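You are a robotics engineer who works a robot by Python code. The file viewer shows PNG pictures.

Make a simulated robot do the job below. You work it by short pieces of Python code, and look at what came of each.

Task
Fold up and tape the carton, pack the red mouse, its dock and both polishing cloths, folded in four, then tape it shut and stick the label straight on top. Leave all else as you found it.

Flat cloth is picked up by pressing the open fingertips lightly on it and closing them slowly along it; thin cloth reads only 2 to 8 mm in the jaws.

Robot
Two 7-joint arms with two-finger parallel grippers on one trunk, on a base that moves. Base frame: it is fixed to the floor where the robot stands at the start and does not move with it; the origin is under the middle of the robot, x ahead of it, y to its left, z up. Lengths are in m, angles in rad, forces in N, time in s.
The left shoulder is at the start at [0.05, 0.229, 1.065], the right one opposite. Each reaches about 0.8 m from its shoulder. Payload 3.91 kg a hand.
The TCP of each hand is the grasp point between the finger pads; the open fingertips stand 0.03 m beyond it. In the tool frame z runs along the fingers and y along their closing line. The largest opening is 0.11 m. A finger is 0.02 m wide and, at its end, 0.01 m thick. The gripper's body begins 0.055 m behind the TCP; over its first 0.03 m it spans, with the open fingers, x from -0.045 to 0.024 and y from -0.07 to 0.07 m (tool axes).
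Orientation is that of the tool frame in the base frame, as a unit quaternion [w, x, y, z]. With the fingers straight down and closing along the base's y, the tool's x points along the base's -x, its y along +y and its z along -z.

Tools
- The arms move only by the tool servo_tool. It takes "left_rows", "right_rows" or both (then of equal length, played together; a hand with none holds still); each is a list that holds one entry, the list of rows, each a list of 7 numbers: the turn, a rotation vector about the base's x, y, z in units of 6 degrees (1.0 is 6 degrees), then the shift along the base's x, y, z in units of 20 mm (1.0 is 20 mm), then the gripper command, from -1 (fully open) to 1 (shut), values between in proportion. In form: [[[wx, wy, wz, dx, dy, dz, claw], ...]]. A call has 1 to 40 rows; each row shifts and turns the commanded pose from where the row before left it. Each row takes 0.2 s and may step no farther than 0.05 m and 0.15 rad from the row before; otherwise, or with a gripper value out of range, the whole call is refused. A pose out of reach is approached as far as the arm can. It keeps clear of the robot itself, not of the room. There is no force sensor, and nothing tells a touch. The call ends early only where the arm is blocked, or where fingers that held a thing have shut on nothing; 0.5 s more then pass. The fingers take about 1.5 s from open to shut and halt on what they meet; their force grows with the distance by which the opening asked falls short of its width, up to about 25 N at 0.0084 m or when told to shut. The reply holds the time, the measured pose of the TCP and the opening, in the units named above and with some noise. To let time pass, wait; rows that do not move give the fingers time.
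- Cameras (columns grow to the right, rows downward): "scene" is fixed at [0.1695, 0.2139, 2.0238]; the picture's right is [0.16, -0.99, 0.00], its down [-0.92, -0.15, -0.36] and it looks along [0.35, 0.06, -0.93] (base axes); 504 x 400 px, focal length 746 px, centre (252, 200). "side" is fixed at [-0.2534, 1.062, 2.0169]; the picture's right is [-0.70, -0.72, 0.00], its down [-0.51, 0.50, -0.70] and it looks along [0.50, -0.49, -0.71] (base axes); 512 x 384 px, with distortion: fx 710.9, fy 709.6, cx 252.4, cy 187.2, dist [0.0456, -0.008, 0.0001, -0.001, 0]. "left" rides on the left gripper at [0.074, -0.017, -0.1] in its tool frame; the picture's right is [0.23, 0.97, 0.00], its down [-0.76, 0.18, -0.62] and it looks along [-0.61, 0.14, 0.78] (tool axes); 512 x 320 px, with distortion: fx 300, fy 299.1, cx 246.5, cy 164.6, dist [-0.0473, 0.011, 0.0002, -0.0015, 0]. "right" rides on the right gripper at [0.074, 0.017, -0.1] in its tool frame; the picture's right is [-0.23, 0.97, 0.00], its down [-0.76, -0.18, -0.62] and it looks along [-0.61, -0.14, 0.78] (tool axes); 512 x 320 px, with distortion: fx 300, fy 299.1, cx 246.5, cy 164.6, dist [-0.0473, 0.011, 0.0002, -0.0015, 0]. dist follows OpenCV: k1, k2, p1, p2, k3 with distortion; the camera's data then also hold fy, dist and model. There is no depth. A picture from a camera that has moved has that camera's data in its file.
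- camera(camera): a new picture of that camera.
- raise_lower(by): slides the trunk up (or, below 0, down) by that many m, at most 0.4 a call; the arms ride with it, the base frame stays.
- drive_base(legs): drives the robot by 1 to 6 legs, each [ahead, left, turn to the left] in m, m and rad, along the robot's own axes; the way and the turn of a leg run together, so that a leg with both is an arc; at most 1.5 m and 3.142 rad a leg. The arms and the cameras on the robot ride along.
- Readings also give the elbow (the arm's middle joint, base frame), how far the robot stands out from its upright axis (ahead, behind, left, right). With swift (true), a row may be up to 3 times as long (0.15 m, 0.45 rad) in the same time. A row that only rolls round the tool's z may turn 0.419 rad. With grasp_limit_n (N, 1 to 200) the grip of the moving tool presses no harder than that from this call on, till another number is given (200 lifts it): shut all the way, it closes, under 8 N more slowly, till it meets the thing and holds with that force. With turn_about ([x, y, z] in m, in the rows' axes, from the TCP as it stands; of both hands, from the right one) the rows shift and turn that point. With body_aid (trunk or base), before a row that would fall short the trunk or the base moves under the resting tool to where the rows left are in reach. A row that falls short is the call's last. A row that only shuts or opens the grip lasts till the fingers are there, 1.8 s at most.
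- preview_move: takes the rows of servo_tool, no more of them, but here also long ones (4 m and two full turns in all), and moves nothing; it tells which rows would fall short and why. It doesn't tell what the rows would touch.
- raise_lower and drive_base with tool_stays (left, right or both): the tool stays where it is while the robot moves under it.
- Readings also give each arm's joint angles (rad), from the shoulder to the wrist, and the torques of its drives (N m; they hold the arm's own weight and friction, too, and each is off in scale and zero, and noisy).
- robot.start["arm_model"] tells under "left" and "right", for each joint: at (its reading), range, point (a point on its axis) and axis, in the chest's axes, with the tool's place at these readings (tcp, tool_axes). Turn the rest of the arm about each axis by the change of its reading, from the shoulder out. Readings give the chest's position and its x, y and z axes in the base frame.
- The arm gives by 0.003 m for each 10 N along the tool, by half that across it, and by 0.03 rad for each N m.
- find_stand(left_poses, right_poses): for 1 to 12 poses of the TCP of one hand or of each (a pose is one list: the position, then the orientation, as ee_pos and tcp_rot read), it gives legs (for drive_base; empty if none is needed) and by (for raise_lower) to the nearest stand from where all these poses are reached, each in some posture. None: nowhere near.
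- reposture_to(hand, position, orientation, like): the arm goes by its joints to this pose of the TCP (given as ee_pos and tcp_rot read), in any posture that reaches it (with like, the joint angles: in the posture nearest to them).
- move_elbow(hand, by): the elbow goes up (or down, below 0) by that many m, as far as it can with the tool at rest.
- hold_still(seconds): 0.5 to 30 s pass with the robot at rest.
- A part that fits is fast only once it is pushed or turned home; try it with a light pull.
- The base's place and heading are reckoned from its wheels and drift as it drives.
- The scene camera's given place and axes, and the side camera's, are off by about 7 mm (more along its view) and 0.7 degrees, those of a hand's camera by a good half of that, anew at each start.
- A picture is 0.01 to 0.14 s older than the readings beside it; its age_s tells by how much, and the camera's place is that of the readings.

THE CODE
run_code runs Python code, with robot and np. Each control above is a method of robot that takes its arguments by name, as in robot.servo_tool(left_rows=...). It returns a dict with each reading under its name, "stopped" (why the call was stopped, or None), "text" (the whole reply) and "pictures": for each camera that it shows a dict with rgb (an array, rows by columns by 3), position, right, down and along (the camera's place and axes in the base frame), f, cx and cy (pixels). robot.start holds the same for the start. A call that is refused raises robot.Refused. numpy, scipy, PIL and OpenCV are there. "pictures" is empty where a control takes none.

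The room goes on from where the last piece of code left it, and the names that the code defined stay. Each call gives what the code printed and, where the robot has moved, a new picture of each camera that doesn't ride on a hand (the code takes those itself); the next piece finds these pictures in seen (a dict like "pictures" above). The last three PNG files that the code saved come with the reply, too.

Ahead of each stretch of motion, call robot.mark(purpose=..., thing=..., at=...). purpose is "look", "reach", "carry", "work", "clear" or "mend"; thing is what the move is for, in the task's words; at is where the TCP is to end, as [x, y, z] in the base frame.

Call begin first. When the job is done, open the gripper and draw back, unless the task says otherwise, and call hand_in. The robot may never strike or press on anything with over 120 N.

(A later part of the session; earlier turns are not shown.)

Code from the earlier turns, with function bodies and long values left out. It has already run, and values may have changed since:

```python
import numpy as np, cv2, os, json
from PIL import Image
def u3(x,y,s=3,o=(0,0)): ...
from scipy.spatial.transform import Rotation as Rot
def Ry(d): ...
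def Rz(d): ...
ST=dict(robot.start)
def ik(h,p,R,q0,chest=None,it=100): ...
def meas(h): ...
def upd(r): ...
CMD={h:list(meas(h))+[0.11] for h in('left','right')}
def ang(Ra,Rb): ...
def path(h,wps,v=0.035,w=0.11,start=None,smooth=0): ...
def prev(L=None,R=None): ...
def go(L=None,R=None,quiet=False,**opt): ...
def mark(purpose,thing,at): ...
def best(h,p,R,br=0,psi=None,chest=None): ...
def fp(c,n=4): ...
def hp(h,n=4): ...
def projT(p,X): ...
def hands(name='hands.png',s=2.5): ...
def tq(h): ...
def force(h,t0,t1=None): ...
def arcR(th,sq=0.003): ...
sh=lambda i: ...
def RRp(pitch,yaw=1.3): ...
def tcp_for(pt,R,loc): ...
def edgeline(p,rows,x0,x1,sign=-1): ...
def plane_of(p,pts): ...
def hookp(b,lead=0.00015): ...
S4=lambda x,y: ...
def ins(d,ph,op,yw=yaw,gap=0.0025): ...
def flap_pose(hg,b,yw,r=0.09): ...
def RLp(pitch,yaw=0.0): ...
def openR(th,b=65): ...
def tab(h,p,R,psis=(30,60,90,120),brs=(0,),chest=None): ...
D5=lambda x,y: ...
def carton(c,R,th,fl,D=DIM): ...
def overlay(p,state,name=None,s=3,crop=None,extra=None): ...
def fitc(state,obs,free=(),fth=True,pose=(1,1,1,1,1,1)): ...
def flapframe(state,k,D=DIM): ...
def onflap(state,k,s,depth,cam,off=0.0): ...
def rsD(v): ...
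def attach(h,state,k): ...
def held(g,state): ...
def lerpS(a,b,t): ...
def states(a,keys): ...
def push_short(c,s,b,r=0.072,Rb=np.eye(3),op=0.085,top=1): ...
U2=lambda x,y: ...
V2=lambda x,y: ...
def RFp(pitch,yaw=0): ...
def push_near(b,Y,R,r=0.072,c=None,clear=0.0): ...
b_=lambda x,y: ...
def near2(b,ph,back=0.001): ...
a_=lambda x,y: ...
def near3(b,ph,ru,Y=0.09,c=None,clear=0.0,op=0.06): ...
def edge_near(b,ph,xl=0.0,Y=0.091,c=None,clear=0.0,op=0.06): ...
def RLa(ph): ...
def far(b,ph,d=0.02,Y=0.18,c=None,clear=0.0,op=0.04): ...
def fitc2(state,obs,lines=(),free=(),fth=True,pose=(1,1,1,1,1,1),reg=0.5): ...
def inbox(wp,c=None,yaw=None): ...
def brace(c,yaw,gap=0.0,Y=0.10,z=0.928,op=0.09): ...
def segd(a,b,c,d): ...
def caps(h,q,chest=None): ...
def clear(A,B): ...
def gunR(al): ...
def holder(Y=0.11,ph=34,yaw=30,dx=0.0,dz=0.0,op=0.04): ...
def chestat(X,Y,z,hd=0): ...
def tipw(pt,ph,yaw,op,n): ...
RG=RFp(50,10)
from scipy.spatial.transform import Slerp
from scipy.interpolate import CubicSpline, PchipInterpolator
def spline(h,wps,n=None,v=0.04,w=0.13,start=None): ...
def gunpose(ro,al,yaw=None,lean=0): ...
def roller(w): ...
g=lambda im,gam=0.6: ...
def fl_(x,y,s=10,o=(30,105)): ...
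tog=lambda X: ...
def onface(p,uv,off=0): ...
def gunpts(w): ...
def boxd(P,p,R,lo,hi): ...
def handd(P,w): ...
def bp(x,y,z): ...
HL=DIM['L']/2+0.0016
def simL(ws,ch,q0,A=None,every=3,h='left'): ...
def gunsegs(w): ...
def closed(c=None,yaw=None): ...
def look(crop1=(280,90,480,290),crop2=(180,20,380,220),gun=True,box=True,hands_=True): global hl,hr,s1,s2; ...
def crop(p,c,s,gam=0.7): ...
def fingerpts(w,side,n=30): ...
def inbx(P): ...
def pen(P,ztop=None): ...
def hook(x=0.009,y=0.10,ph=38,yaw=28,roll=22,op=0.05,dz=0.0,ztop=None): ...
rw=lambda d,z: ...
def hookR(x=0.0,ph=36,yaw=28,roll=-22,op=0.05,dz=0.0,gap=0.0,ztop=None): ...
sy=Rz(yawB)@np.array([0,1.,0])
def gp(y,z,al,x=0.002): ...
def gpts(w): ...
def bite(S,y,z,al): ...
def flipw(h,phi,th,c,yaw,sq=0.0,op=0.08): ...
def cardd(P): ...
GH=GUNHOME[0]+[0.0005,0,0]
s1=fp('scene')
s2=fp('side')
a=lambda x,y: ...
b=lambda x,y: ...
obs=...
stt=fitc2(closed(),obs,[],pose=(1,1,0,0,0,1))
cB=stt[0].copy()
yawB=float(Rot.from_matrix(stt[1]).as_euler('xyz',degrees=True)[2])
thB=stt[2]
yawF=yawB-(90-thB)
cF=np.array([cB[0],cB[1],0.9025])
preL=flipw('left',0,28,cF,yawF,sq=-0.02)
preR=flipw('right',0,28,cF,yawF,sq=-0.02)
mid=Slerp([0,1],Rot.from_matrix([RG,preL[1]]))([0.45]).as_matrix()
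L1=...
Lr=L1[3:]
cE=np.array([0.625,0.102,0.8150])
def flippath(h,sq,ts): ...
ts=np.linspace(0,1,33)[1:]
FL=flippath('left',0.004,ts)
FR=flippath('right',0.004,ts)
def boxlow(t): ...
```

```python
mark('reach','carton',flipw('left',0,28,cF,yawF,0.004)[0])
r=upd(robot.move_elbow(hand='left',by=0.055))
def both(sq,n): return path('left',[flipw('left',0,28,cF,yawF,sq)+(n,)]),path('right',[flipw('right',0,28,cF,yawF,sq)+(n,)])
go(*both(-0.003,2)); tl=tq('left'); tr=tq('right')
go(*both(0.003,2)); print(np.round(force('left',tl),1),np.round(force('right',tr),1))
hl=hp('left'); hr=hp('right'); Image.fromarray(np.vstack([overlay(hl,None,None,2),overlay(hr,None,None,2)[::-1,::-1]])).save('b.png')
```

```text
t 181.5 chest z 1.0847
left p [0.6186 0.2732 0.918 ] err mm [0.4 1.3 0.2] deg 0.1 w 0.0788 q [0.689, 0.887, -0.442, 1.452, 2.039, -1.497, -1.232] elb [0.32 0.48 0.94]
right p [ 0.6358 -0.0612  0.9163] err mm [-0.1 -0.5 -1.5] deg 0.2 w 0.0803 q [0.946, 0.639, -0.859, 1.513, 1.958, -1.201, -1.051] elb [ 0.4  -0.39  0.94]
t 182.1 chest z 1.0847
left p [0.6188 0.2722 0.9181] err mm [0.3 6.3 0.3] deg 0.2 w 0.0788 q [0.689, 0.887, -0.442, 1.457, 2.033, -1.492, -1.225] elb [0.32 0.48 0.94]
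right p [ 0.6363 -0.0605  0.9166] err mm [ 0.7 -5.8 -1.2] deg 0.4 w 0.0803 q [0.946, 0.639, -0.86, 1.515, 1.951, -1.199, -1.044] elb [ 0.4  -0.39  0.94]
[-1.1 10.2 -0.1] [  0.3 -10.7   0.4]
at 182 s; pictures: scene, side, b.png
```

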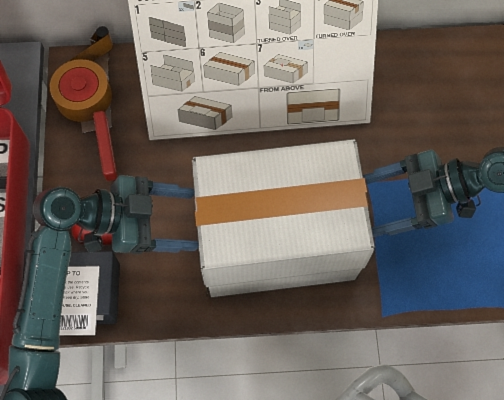

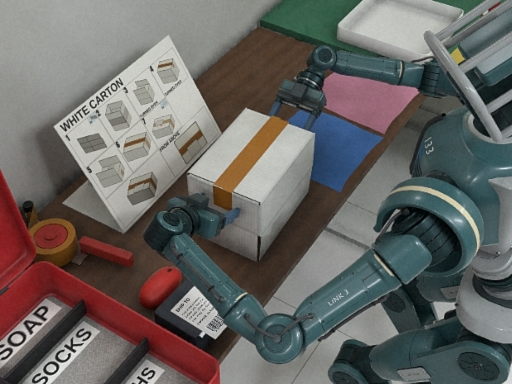

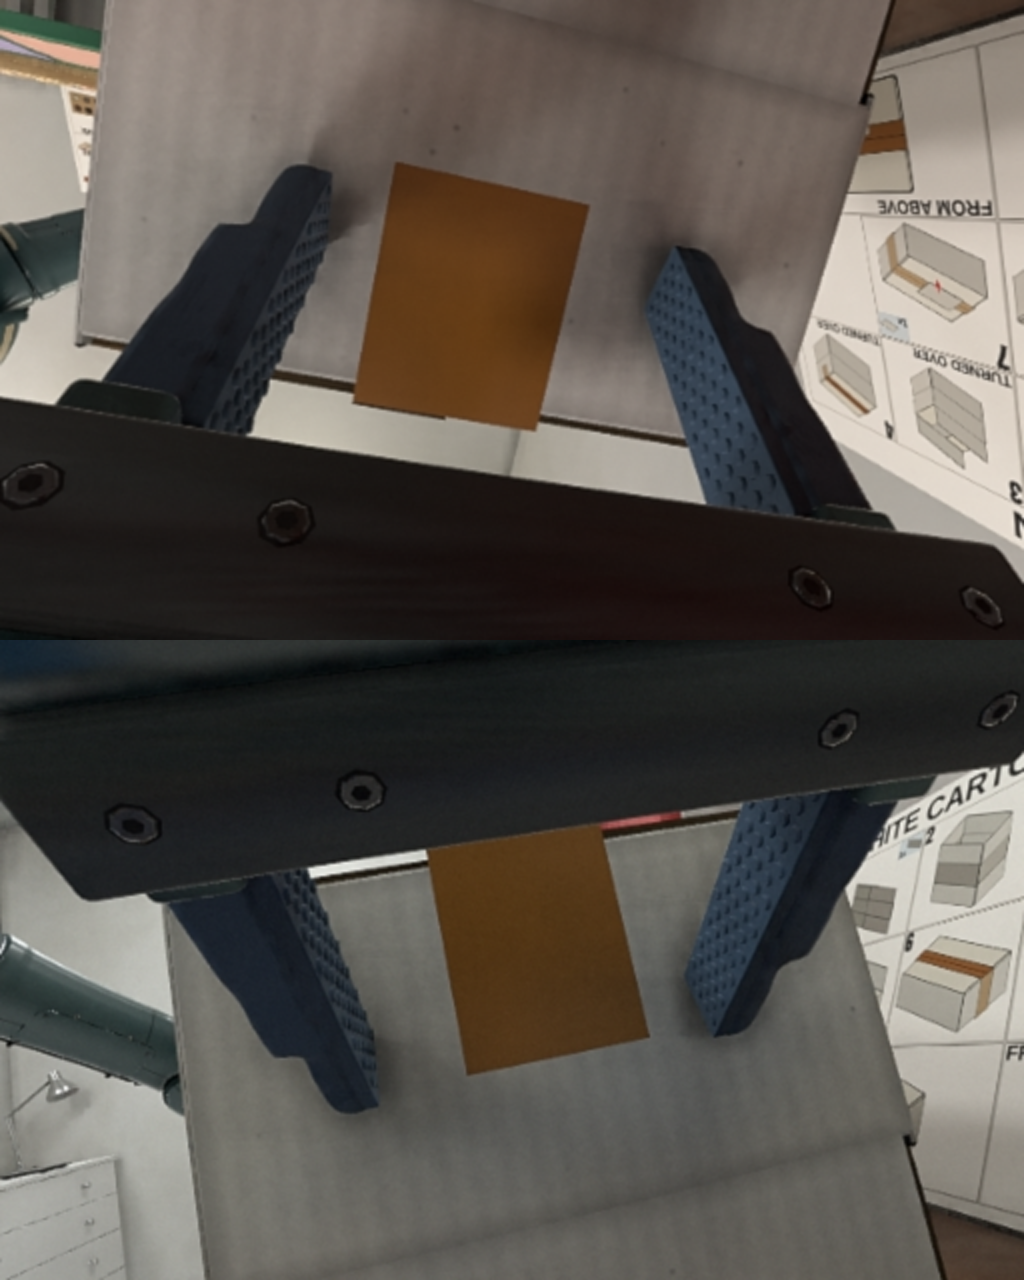

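```python
ts=np.linspace(0,1,35)[1:]; SQ=0.002
def squeeze(): 
    e=(meas('left')[0]-CMD['left'][0])[1]-(meas('right')[0]-CMD['right'][0])[1]; print('sum of give mm %.1f'%(e*1000)); return e
mark('work','carton',flipw('left',180,-32,cE,0)[0])
go(flippath('left',SQ,ts[:10]),flippath('right',SQ,ts[:10])); squeeze()
hl=hp('left'); hr=hp('right'); Image.fromarray(np.vstack([overlay(hl,None,None,2),overlay(hr,None,None,2)[::-1,::-1]])).save('b.png')
```

```text
t 184.8 chest z 1.0859
left p [0.6265 0.2717 0.9629] err mm [0.7 5.2 3.2] deg 0.9 w 0.0805 q [0.833, 0.798, -0.529, 1.18, 2.361, -1.677, -0.545] elb [0.35 0.46 0.95]
right p [ 0.6394 -0.0611  0.9612] err mm [ 1.5 -4.1  1.5] deg 1.0 w 0.0797 q [0.965, 0.576, -0.836, 1.318, 2.332, -1.312, -0.469] elb [ 0.41 -0.37  0.94]
sum of give mm 9.3
at 185 s; pictures: scene, side, b.png
```

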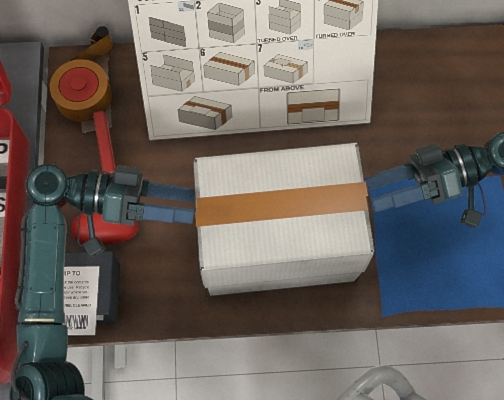

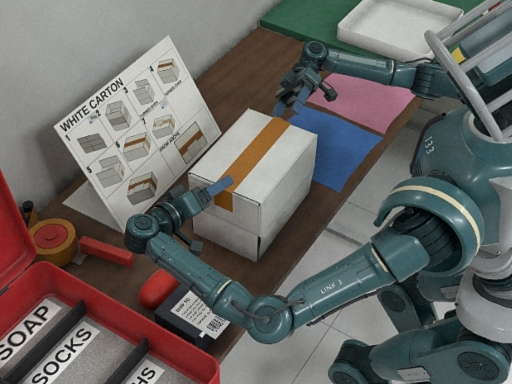

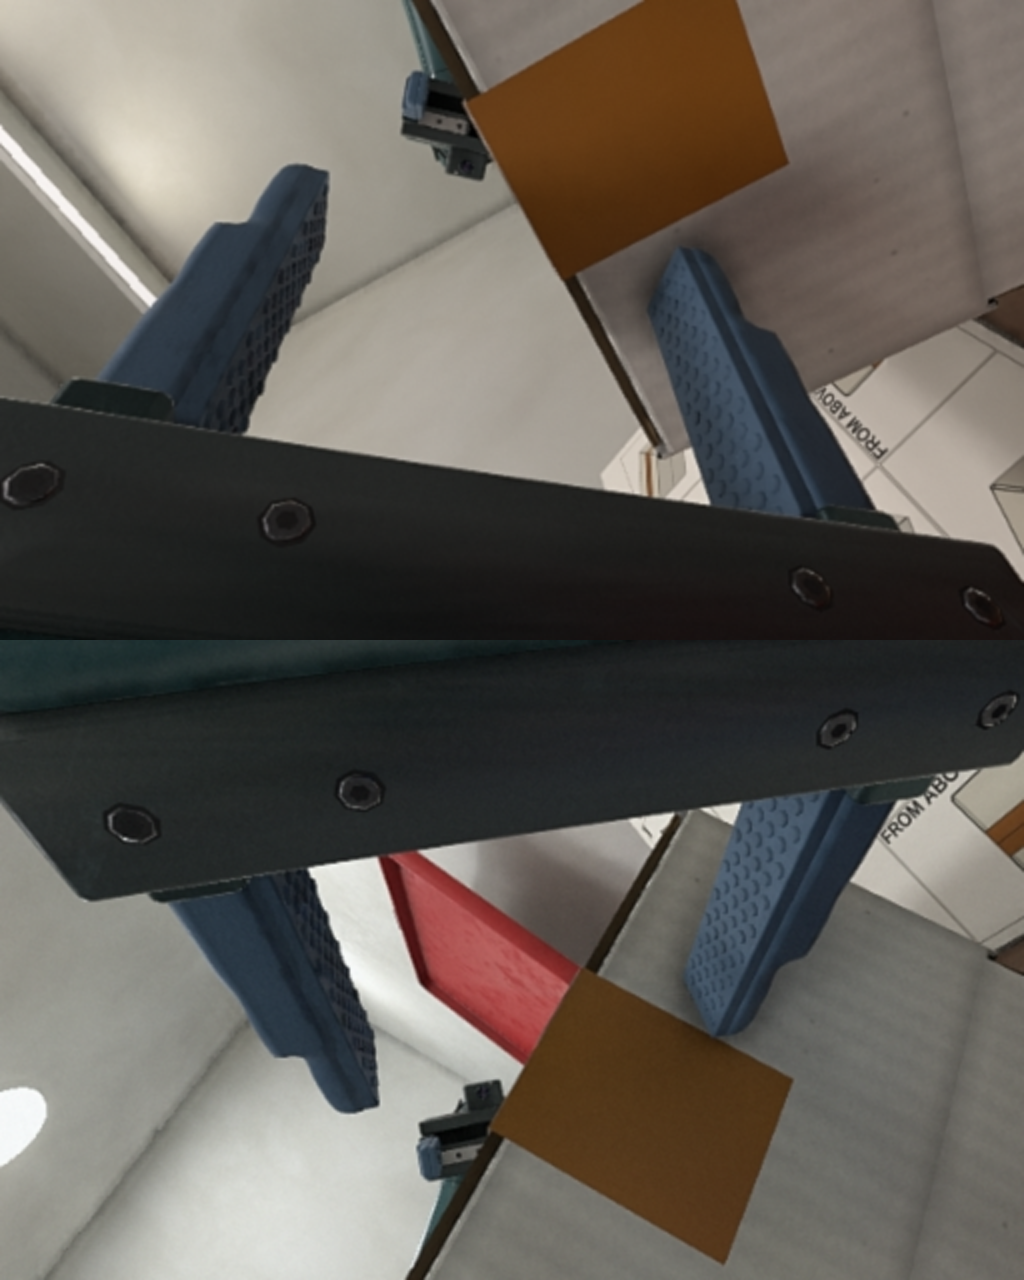

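```python
def vw(h,pc,gam,yaw,sq=0.0,tau=42,op=0.108):
    """pad edge on the end wall at the point of the line pc (middle of the box's length); gam: free finger from the vertical, + is away"""
    s=1 if h=='left' else -1; g_,t=np.radians([gam,tau]); n=np.array([0,-s,0.]); f=np.array([np.sin(g_),0,np.cos(g_)])
    z=n*np.cos(t)-f*np.sin(t); yf=f*np.cos(t)+n*np.sin(t); y=-s*yf; R=Rz(yaw)@np.stack([np.cross(y,z),y,z],1)
    return (tcp_for(np.array(pc)+Rz(yaw)@[0,s*(HL-sq),0],R,[0,s*op/2,0.03]),R,op)
s1=fp('scene'); s2=fp('side')
overlay(s1,closed(),'a.png',4,(170,110,410,320))
pc1=np.array([cB[0]-0.001,cB[1]+0.001,0.897])
W={}
for h in('left','right'):
    s=1 if h=='left' else -1; c=CMD[h]; pre=vw(h,pc1,20,yawF,-0.014)
    m=Slerp([0,1],Rot.from_matrix([c[1],pre[1]]))([0.1,0.6]).as_matrix()
    W[h]=spline(h,[(c[0]+s*0.018*sy,m[0],0.085),(pre[0]+s*0.028*sy+[0,0,0.012],m[1],0.108),pre],n=11)
    print(h,len(W[h]),np.round([max(pen(fingerpts(r,1)),pen(fingerpts(r,-1))) for r in W[h]],3))
def quarter(h,p0,p1,zmid,y0,y1,sq,ts):
    kp=[0,0.14,0.42,0.8,1.0]; gm=PchipInterpolator(kp,[20,17,-16,-66,-70]); z=PchipInterpolator(kp,[p0[2],p0[2]+0.025,zmid,p1[2]+0.035,p1[2]])
    return [vw(h,np.r_[p0[:2]+(p1[:2]-p0[:2])*t,float(z(t))],float(gm(t)),y0+(y1-y0)*t,sq) for t in ts]
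pc1e=np.array([0.61,0.10,0.853]); tq_=np.linspace(0,1,20)[1:]
for h in('left','right'): simL(W[h]+quarter(h,pc1,pc1e,0.942,yawF,0,0.002,tq_),None,ST[h+'_joint angles'],None,every=5,h=h)
prev(W['left']+quarter('left',pc1,pc1e,0.942,yawF,0,0.002,tq_),W['right']+quarter('right',pc1,pc1e,0.942,yawF,0,0.002,tq_))
```

```text
left 11 [-0.017 -0.02  -0.021 -0.023 -0.023 -0.024 -0.025 -0.024 -0.022 -0.019 -0.012]
right 11 [-0.021 -0.024 -0.025 -0.025 -0.025 -0.024 -0.024 -0.022 -0.02  -0.017 -0.012]
0 [0.624 0.284 0.96 ] [ 0.85  0.83 -0.55  1.18  2.35 -1.69 -0.45] m 0.32 e 0.0000 [0.35 0.46 0.96] 
5 [0.636 0.27  0.965] [ 1.01  0.87 -0.72  1.24  2.21 -1.63  0.12] m 0.38 e 0.0000 [0.36 0.47 0.99] 
10 [0.64  0.24  0.954] [ 1.17  0.8  -0.91  1.25  2.08 -1.68  0.68] m 0.33 e 0.0000 [0.39 0.45 1.01] 
15 [0.623 0.221 0.994] [ 1.17  0.89 -0.85  1.51  2.03 -1.53  0.69] m 0.48 e 0.0000 [0.37 0.47 1.02] 
20 [0.583 0.219 0.986] [ 0.86  1.22 -0.71  2.03  1.86 -0.95  0.38] m 0.48 e 0.0000 [0.28 0.53 1.02] 
25 [0.557 0.217 0.915] [ 0.27  1.38 -0.63  2.2   2.02 -0.17 -0.51] m 0.31 e 0.0000 [0.21 0.54 1.02] 
29 [0.553 0.216 0.874] [-0.02  1.21 -0.4   2.14  2.14 -0.22 -0.88] m 0.38 e 0.0000 [0.19 0.53 0.97] 
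0 [ 0.639 -0.075  0.96 ] [ 0.99  0.61 -0.86  1.32  2.33 -1.33 -0.36] m 0.53 e 0.0000 [ 0.41 -0.38  0.95] 
5 [ 0.656 -0.056  0.965] [ 1.21  0.59 -1.06  1.29  2.22 -1.31  0.24] m 0.65 e 0.0000 [ 0.43 -0.37  1.  ] 
10 [ 0.654 -0.025  0.954] [ 1.37  0.46 -1.25  1.19  2.16 -1.41  0.78] m 0.60 e 0.0000 [ 0.46 -0.34  1.04] 
15 [ 0.633 -0.011  0.994] [ 1.42  0.56 -1.24  1.48  2.04 -1.23  0.86] m 0.78 e 0.0000 [ 0.45 -0.37  1.05] 
20 [ 0.589 -0.014  0.986] [ 1.38  0.81 -1.31  2.05  1.43 -0.77  0.97] m 0.47 e 0.0000 [ 0.4  -0.43  1.05] 
25 [ 0.56  -0.016  0.915] [ 0.89  0.88 -1.28  2.26  0.23 -0.53  1.22] m 0.26 e 0.0000 [ 0.35 -0.44  0.96] 
29 [ 0.553 -0.016  0.874] [ 0.67  0.85 -1.22  2.2  -0.04 -0.46  1.25] m 0.31 e 0.0000 [ 0.32 -0.44  0.92] 
every row is in reach
at 185 s; pictures: scene, side, a.png
```

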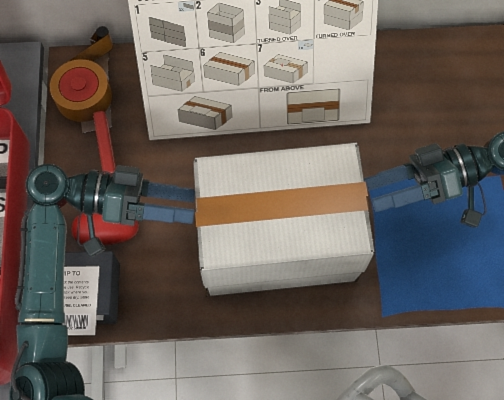

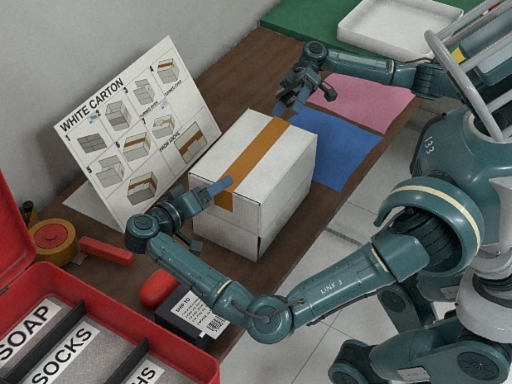

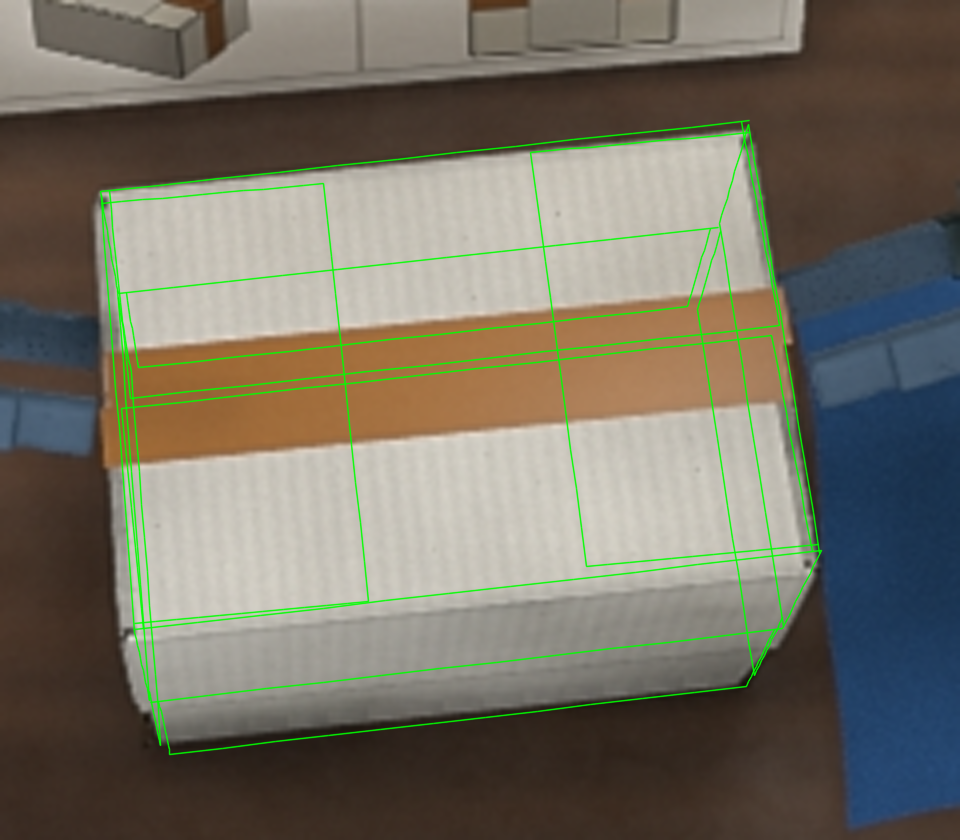

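```python
pc1=np.array([cB[0]-0.002,cB[1]+0.001,0.897]); yawF=2.6
mark('mend','carton',vw('left',pc1,20,yawF)[0]); go(W['left'],W['right'])
def both(sq,n,pc=None,gam=20): return tuple(path(h,[vw(h,pc1 if pc is None else pc,gam,yawF,sq)+(n,)]) for h in('left','right'))
go(*both(0.001,3)); squeeze()
```

```text
t 187.6 chest z 1.0854
left p [0.6402 0.2415 0.9534] err mm [ 0.6  1.5 -0.2] deg 0.2 w 0.1084 q [1.159, 0.791, -0.881, 1.241, 2.059, -1.698, 0.686] elb [0.39 0.45 1.01]
right p [ 0.6532 -0.0251  0.9522] err mm [-0.5 -0.5 -1.4] deg 0.1 w 0.1082 q [1.361, 0.463, -1.237, 1.194, 2.145, -1.41, 0.784] elb [ 0.46 -0.34  1.03]
t 188.6 chest z 1.0858
left p [0.6407 0.2283 0.9534] err mm [ 0.4  3.4 -0.2] deg 0.6 w 0.1091 q [1.176, 0.777, -0.915, 1.253, 2.065, -1.674, 0.696] elb [0.4  0.45 1.01]
right p [ 0.6516 -0.0126  0.9516] err mm [ 0.6 -2.8 -2. ] deg 0.6 w 0.1089 q [1.365, 0.442, -1.244, 1.203, 2.129, -1.388, 0.817] elb [ 0.46 -0.33  1.03]
sum of give mm 6.2
at 189 s; pictures: scene, side
```

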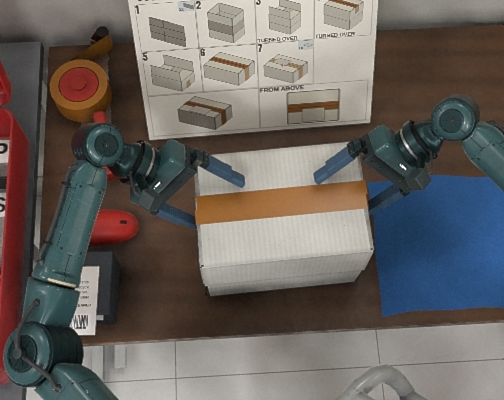

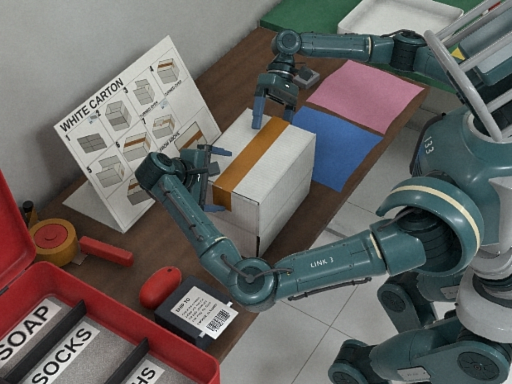

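```python
SQ=0.003; mark('work','carton',vw('left',pc1e,-70,0)[0])
b0=both(SQ,1); Q={h:quarter(h,pc1,pc1e,0.942,yawF,0,SQ,tq_) for h in('left','right')}
h0=hp('left')
go(b0[0]+Q['left'][:3],b0[1]+Q['right'][:3]); squeeze()
hl=hp('left'); Image.fromarray(np.vstack([overlay(h0,None,None,2),overlay(hl,None,None,2)])).save('b.png')
```

```text
t 189.8 chest z 1.0857
left p [0.6357 0.2262 0.9814] err mm [ 0.6  4.6 -0.3] deg 1.1 w 0.1094 q [1.208, 0.801, -0.89, 1.326, 2.056, -1.669, 0.731] elb [0.39 0.45 1.02]
right p [ 0.6442 -0.0131  0.9793] err mm [ 0.3 -3.9 -2.4] deg 0.9 w 0.1093 q [1.415, 0.485, -1.248, 1.3, 2.121, -1.351, 0.859] elb [ 0.46 -0.34  1.05]
sum of give mm 8.5
at 190 s; pictures: scene, side, b.png
```

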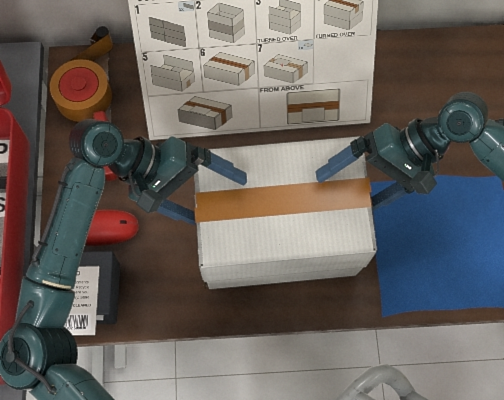

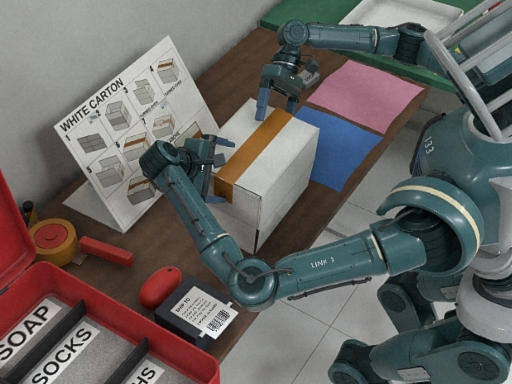

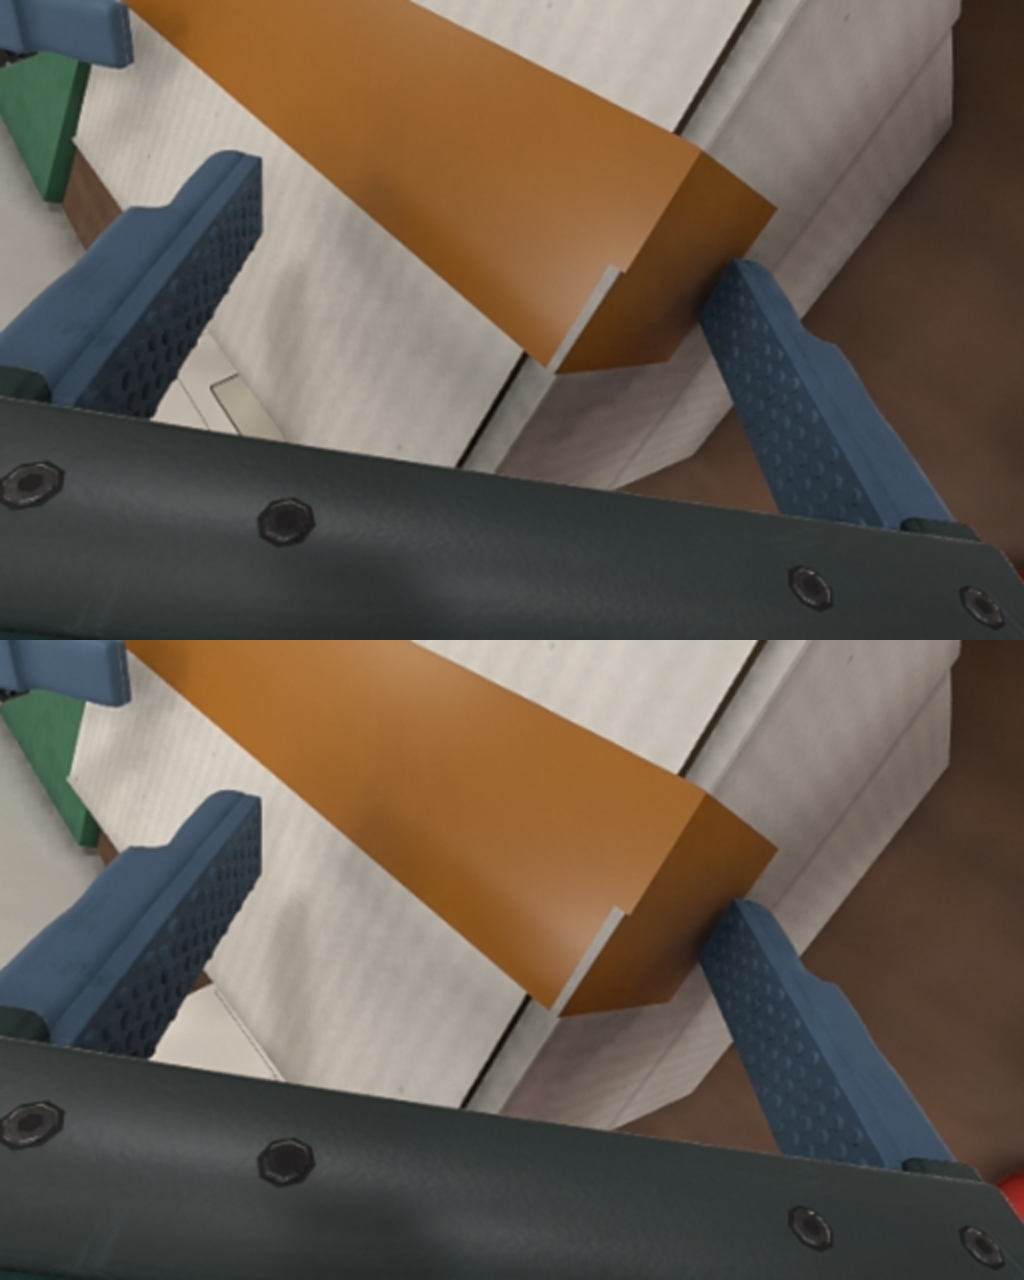

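```python
go(Q['left'][3:11],Q['right'][3:11]); e=squeeze()
SQ=SQ+np.clip((0.0088-e)/1.4,-0.002,0.002); print(SQ)
Q={h:quarter(h,pc1,pc1e+[0,0,0.002],0.942,yawF,0,SQ,tq_) for h in('left','right')}
go(Q['left'][11:],Q['right'][11:]); squeeze()
look(crop1=(130,100,430,320),crop2=(130,90,370,310),gun=False,box=False)
```

```text
t 192.0 chest z 1.0852
left p [0.576  0.2224 0.9734] err mm [ 0.9  5.  -0.2] deg 1.0 w 0.1094 q [0.737, 1.299, -0.677, 2.112, 1.817, -0.78, 0.267] elb [0.25 0.54 1.02]
right p [ 0.5807 -0.0176  0.9722] err mm [ 1.1 -4.2 -1.4] deg 1.2 w 0.1093 q [1.314, 0.853, -1.33, 2.154, 1.143, -0.712, 1.079] elb [ 0.39 -0.44  1.04]
sum of give mm 9.2
0.0027309905603679356
t 193.9 chest z 1.0856
left p [0.5546 0.2202 0.8759] err mm [1.1 4.5 0.3] deg 0.9 w 0.1091 q [-0.012, 1.239, -0.415, 2.143, 2.15, -0.195, -0.866] elb [0.19 0.53 0.98]
right p [ 0.5534 -0.02    0.8744] err mm [-0.1 -4.2 -1.2] deg 1.0 w 0.1091 q [0.639, 0.848, -1.183, 2.218, -0.014, -0.48, 1.21] elb [ 0.32 -0.44  0.91]
sum of give mm 8.8
at 194 s; pictures: scene, side, b.png
```

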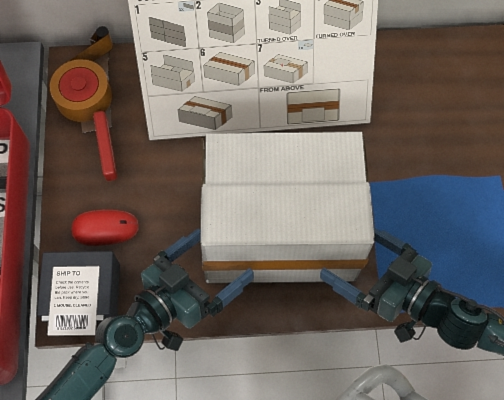

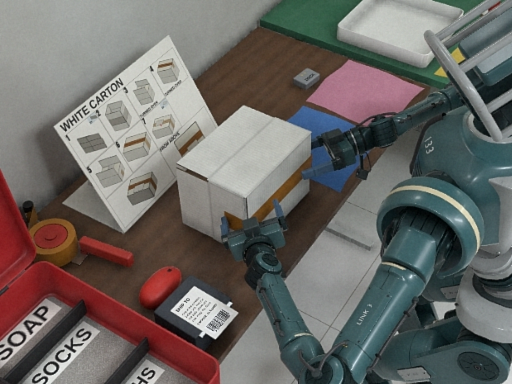

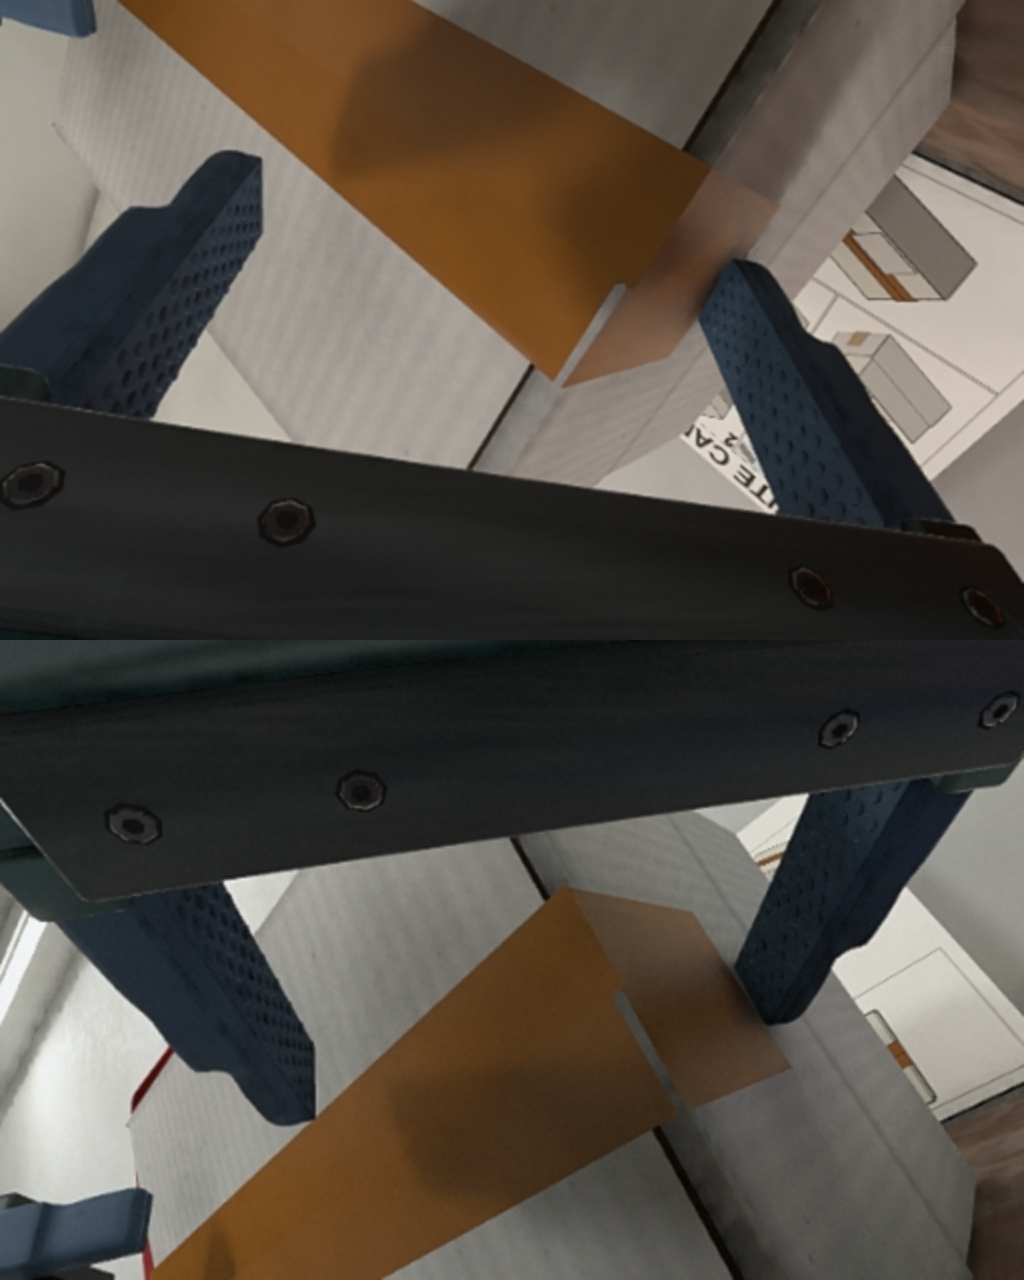

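```python
def aabb(P,lo,hi): return np.minimum(np.array(hi)-P,P-np.array(lo)).min(1).max()
lo,hi=[0.548,0.10-HL,0.76],[0.75,0.10+HL,0.948]
pc2=np.array([0.636,0.10,0.880]); yawF=0.0
for h in('left','right'):
    s0=vw(h,pc1e,-70,0,SQ)
    W[h]=[s0]+spline(h,[vw(h,pc1e+[-0.003,0,0.002],-69,0,-0.012),vw(h,[0.583,0.10,0.89],-42,0,-0.018),vw(h,[0.60,0.10,0.902],-12,0,-0.018),vw(h,pc2,20,0,-0.010)],start=s0,w=0.14)
    print(h,len(W[h]),np.round([max(aabb(fingerpts(r,1),lo,hi),aabb(fingerpts(r,-1),lo,hi)) for r in W[h]],3))
pc2e=np.array([0.605,0.10,0.848])
for h in('left','right'): simL(W[h]+quarter(h,pc2,pc2e,0.925,0,0,0.003,tq_),None,ST[h+'_joint angles'],None,every=5,h=h)
prev(W['left']+quarter('left',pc2,pc2e,0.925,0,0,0.003,tq_),W['right']+quarter('right',pc2,pc2e,0.925,0,0,0.003,tq_))
# lowest corner of the box in the second quarter
kp=[0,0.14,0.42,0.8,1.0]; gm=PchipInterpolator(kp,[20,17,-16,-66,-70]); zz=PchipInterpolator(kp,[pc2[2],pc2[2]+0.025,0.925,pc2e[2]+0.035,pc2e[2]])
print(np.round([float(zz(t))+min((Ry(float(gm(t))-20)@[x,0,z])[2] for x in(-0.087,0.112) for z in(-0.12,0.066)) for t in tq_],3))
```

```text
left 13 [ 0.003 -0.013 -0.014 -0.013 -0.011 -0.018 -0.018 -0.018 -0.018 -0.017 -0.015 -0.013 -0.004]
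right 13 [ 0.003 -0.013 -0.014 -0.013 -0.011 -0.018 -0.018 -0.018 -0.018 -0.017 -0.015 -0.013 -0.004]
0 [0.553 0.216 0.874] [-0.02  1.21 -0.41  2.14  2.15 -0.21 -0.88] m 0.37 e 0.0001 [0.19 0.53 0.97] 
5 [0.548 0.236 0.945] [ 0.54  1.37 -0.57  2.13  1.96 -0.79  0.17] m 0.39 e 0.0001 [0.23 0.54 1.03] 
10 [0.62  0.234 0.955] [ 1.03  0.88 -0.76  1.5   1.97 -1.55  0.58] m 0.46 e 0.0000 [0.36 0.47 0.99] 
15 [0.648 0.215 0.965] [ 1.17  0.72 -0.83  1.24  1.99 -1.71  0.67] m 0.30 e 0.0002 [0.41 0.43 1.  ] 
20 [0.606 0.215 0.983] [ 0.94  1.   -0.67  1.8   1.88 -1.29  0.5 ] m 0.71 e 0.0000 [0.33 0.5  0.99] 
25 [0.565 0.215 0.934] [ 0.33  1.32 -0.51  2.19  1.77 -0.44 -0.06] m 0.32 e 0.0001 [0.22 0.54 1.01] 
30 [0.55  0.215 0.879] [-0.08  1.18 -0.31  2.16  1.98 -0.26 -0.72] m 0.35 e 0.0000 [0.18 0.52 0.96] 
31 [0.548 0.215 0.869] [-0.12  1.14 -0.29  2.14  1.99 -0.27 -0.77] m 0.37 e 0.0000 [0.18 0.52 0.95] 
0 [ 0.553 -0.016  0.874] [ 0.65  0.84 -1.19  2.21 -0.01 -0.46  1.2 ] m 0.31 e 0.0001 [ 0.32 -0.44  0.91] 
5 [ 0.548 -0.036  0.945] [ 1.3   0.95 -1.39  2.24  1.2  -0.67  1.1 ] m 0.27 e 0.0000 [ 0.37 -0.46  1.04] 
10 [ 0.62  -0.034  0.955] [ 1.41  0.68 -1.35  1.6   2.05 -1.08  0.82] m 0.81 e 0.0000 [ 0.43 -0.4   1.05] 
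15 [ 0.648 -0.015  0.965] [ 1.44  0.52 -1.35  1.32  2.19 -1.25  0.83] m 0.67 e 0.0002 [ 0.46 -0.35  1.05] 
20 [ 0.606 -0.015  0.983] [ 1.48  0.75 -1.4   1.86  1.77 -0.85  0.91] m 0.65 e 0.0000 [ 0.42 -0.41  1.07] 
25 [ 0.565 -0.015  0.934] [ 1.18  0.89 -1.45  2.26  0.48 -0.57  1.33] m 0.26 e 0.0000 [ 0.38 -0.45  1.01] 
30 [ 0.55  -0.015  0.879] [ 0.79  0.87 -1.34  2.23 -0.12 -0.49  1.39] m 0.28 e 0.0000 [ 0.34 -0.44  0.94] 
31 [ 0.548 -0.015  0.869] [ 0.74  0.87 -1.32  2.21 -0.17 -0.47  1.4 ] m 0.30 e 0.0000 [ 0.33 -0.44  0.93] 
every row is in reach
[0.77  0.778 0.781 0.782 0.78  0.778 0.777 0.777 0.777 0.777 0.779 0.783 0.787 0.789 0.789 0.784 0.778 0.77  0.761]
at 194 s; pictures: scene, side
```

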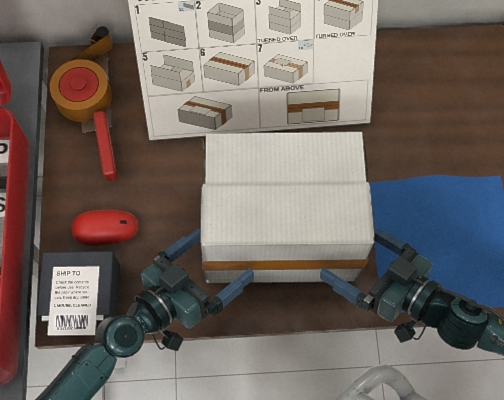

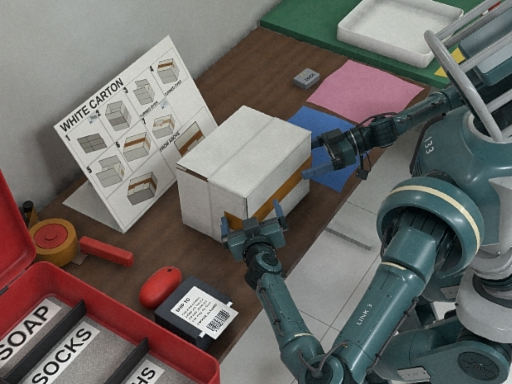

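```python
pc2=np.array([0.631,0.10,0.884]); pc2e=np.array([0.60,0.10,0.842])
for h in('left','right'):
    s0=vw(h,pc1e,-70,0,SQ)
    W[h]=[s0]+spline(h,[vw(h,pc1e+[-0.003,0,0.002],-69,0,-0.012),vw(h,[0.583,0.10,0.89],-42,0,-0.018),vw(h,[0.60,0.10,0.902],-12,0,-0.018),vw(h,pc2,20,0,-0.010)],start=s0,w=0.14)
mark('reach','carton',vw('left',pc2,20,0)[0]); go(W['left'],W['right'])
s1=fp('scene'); s2=fp('side'); hl=hp('left'); hr=hp('right')
stx=(np.array([0.55+0.0545,0.10,0.853]),Ry(-90),89,{'A+':90,'D+':90,'B+':90,'C+':90})
Image.fromarray(np.hstack([overlay(s1,stx,None,4,(170,100,410,320)),overlay(s2,stx,None,4,(140,80,360,300))])).save('a.png')
Image.fromarray(np.vstack([overlay(hl,stx,None,2),overlay(hr,stx,None,2)[::-1,::-1]])).save('b.png')
```

```text
t 197.1 chest z 1.0842
left p [0.6515 0.2296 0.9405] err mm [-0.   1.1 -0.1] deg 0.5 w 0.1084 q [1.148, 0.691, -0.836, 1.138, 1.991, -1.763, 0.628] elb [0.41 0.43 1.  ]
right p [ 0.6514 -0.0287  0.9391] err mm [-0.2 -0.2 -1.5] deg 0.4 w 0.1082 q [1.377, 0.508, -1.318, 1.246, 2.187, -1.323, 0.798] elb [ 0.46 -0.35  1.03]
at 197 s; pictures: scene, side, a.png, b.png
```

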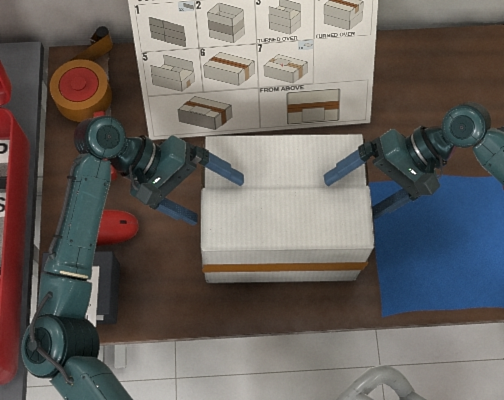

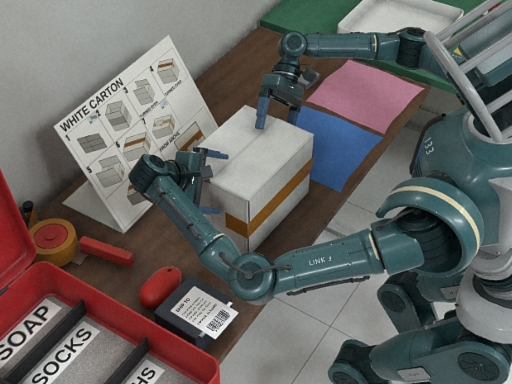

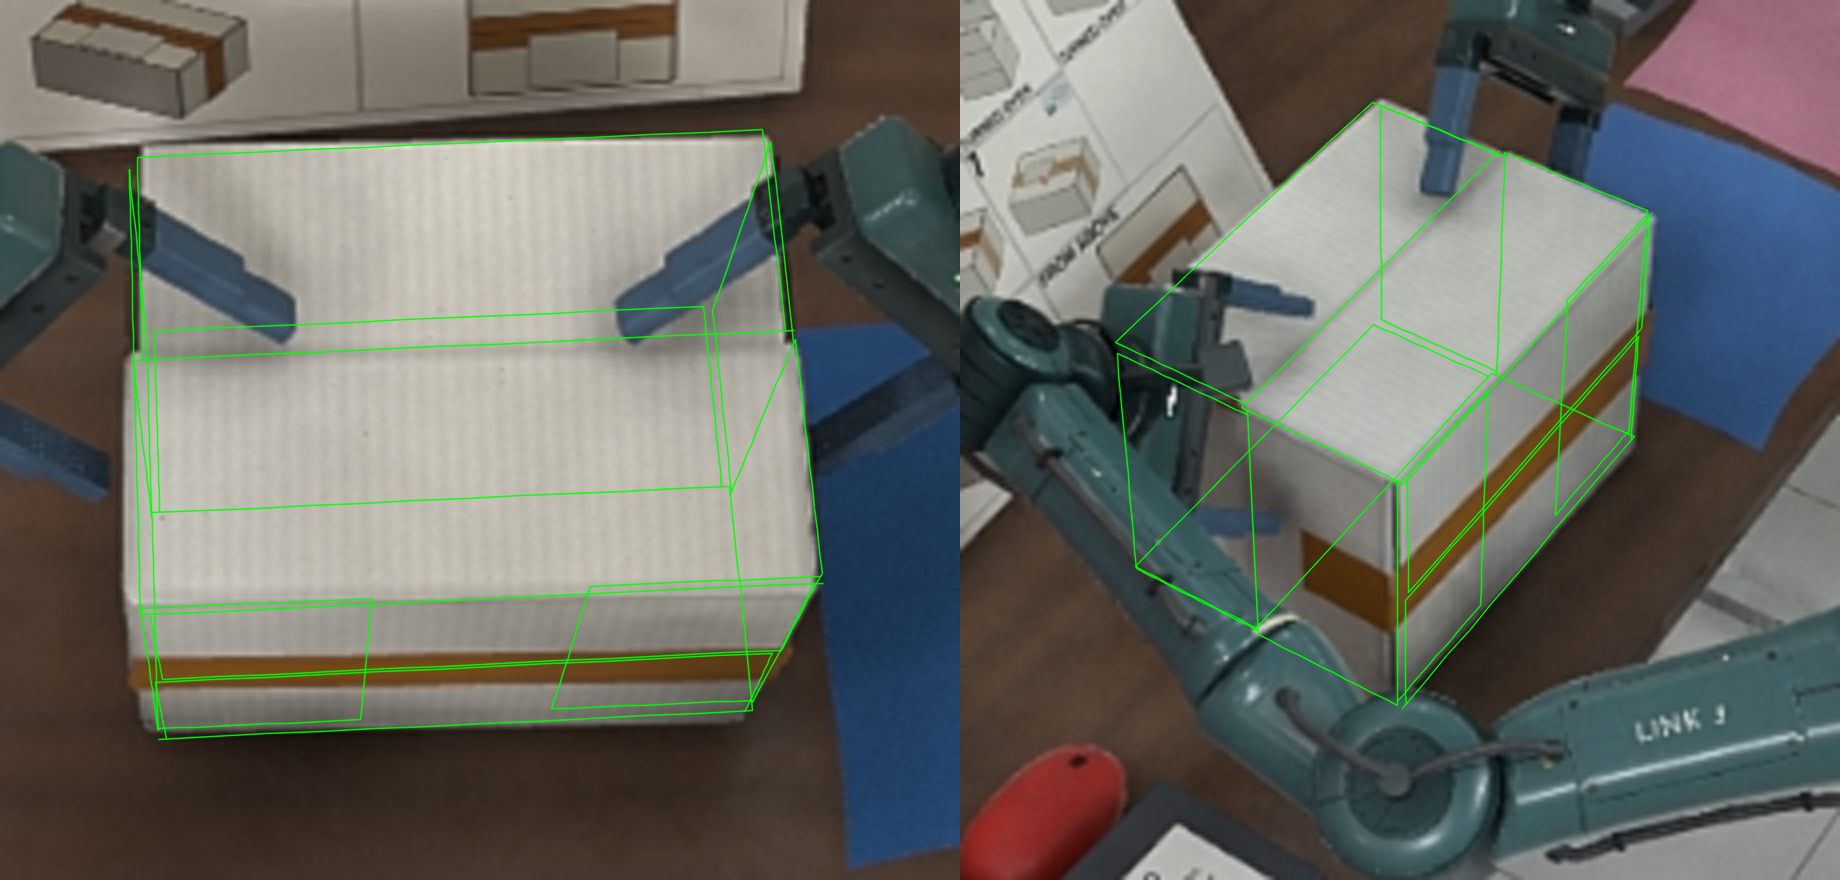

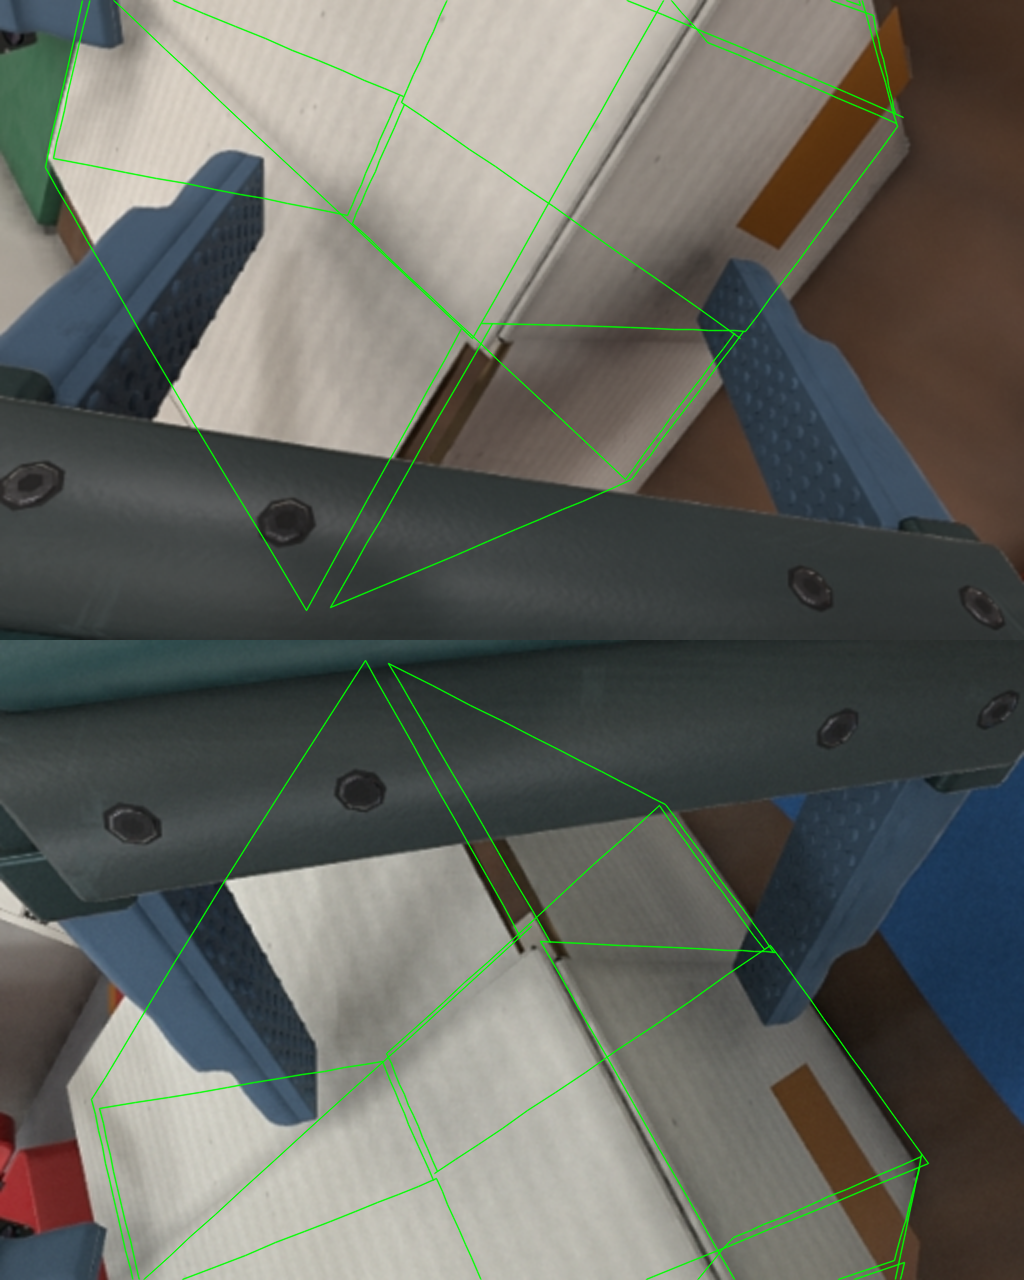

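```python
pc2=np.array([0.625,0.101,0.884]); pc2e=np.array([0.60,0.10,0.838]); yawF=-1.0; SQ=0.003
go(*both(SQ,3,pc2)); e=squeeze(); SQ=SQ+np.clip((0.0088-e)/1.4,-0.002,0.002)
mark('work','carton',vw('left',pc2e,-70,0)[0])
Q={h:quarter(h,pc2,pc2e,0.93,yawF,0,SQ,tq_) for h in('left','right')}
go(Q['left'][:10],Q['right'][:10]); e=squeeze(); SQ=SQ+np.clip((0.0088-e)/1.4,-0.002,0.002)
Q={h:quarter(h,pc2,pc2e,0.93,yawF,0,SQ,tq_) for h in('left','right')}
go(Q['left'][10:],Q['right'][10:]); squeeze()
s1=fp('scene'); s2=fp('side'); hl=hp('left'); hr=hp('right')
stx=(np.array([0.631,0.10,0.8145]),Ry(-180),89,{'A+':90,'D+':90,'B+':90,'C+':90})
Image.fromarray(np.hstack([overlay(s1,stx,None,4,(170,100,410,320)),overlay(s2,stx,None,4,(140,80,360,300))])).save('a.png')
```

```text
t 198.1 chest z 1.0852
left p [0.6486 0.2205 0.9408] err mm [1.  4.4 0.2] deg 0.7 w 0.1093 q [1.148, 0.681, -0.841, 1.159, 1.981, -1.765, 0.641] elb [0.41 0.43 1.  ]
right p [ 0.6444 -0.0189  0.9394] err mm [ 0.8 -4.1 -1.2] deg 1.0 w 0.1091 q [1.393, 0.515, -1.353, 1.3, 2.183, -1.267, 0.848] elb [ 0.46 -0.35  1.04]
sum of give mm 8.6
t 200.5 chest z 1.087
left p [0.5822 0.2211 0.9742] err mm [1.  5.1 0.4] deg 1.3 w 0.1094 q [0.737, 1.159, -0.576, 2.012, 1.819, -1.037, 0.346] elb [0.28 0.52 1.  ]
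right p [ 0.5805 -0.0187  0.9722] err mm [ 1.2 -4.1 -1.6] deg 1.1 w 0.1093 q [1.431, 0.845, -1.426, 2.105, 1.325, -0.716, 1.101] elb [ 0.4  -0.43  1.06]
sum of give mm 9.2
Traceback (most recent call last):
  File "code148", line 7, in <module>
    go(Q['left'][10:],Q['right'][10:]); squeeze()
    ~~^^^^^^^^^^^^^^^^^^^^^^^^^^^^^^^^
  File "code12", line 49, in go
    r=upd(robot.servo_tool(**kw)); LOG.append({k:v for k,v in r.items() if k!='pictures'})
          ~~~~~~~~~~~~~~~~^^^^^^
Refused: row 1 steps farther than a row can; nothing moved
at 200 s; pictures: scene, side
```

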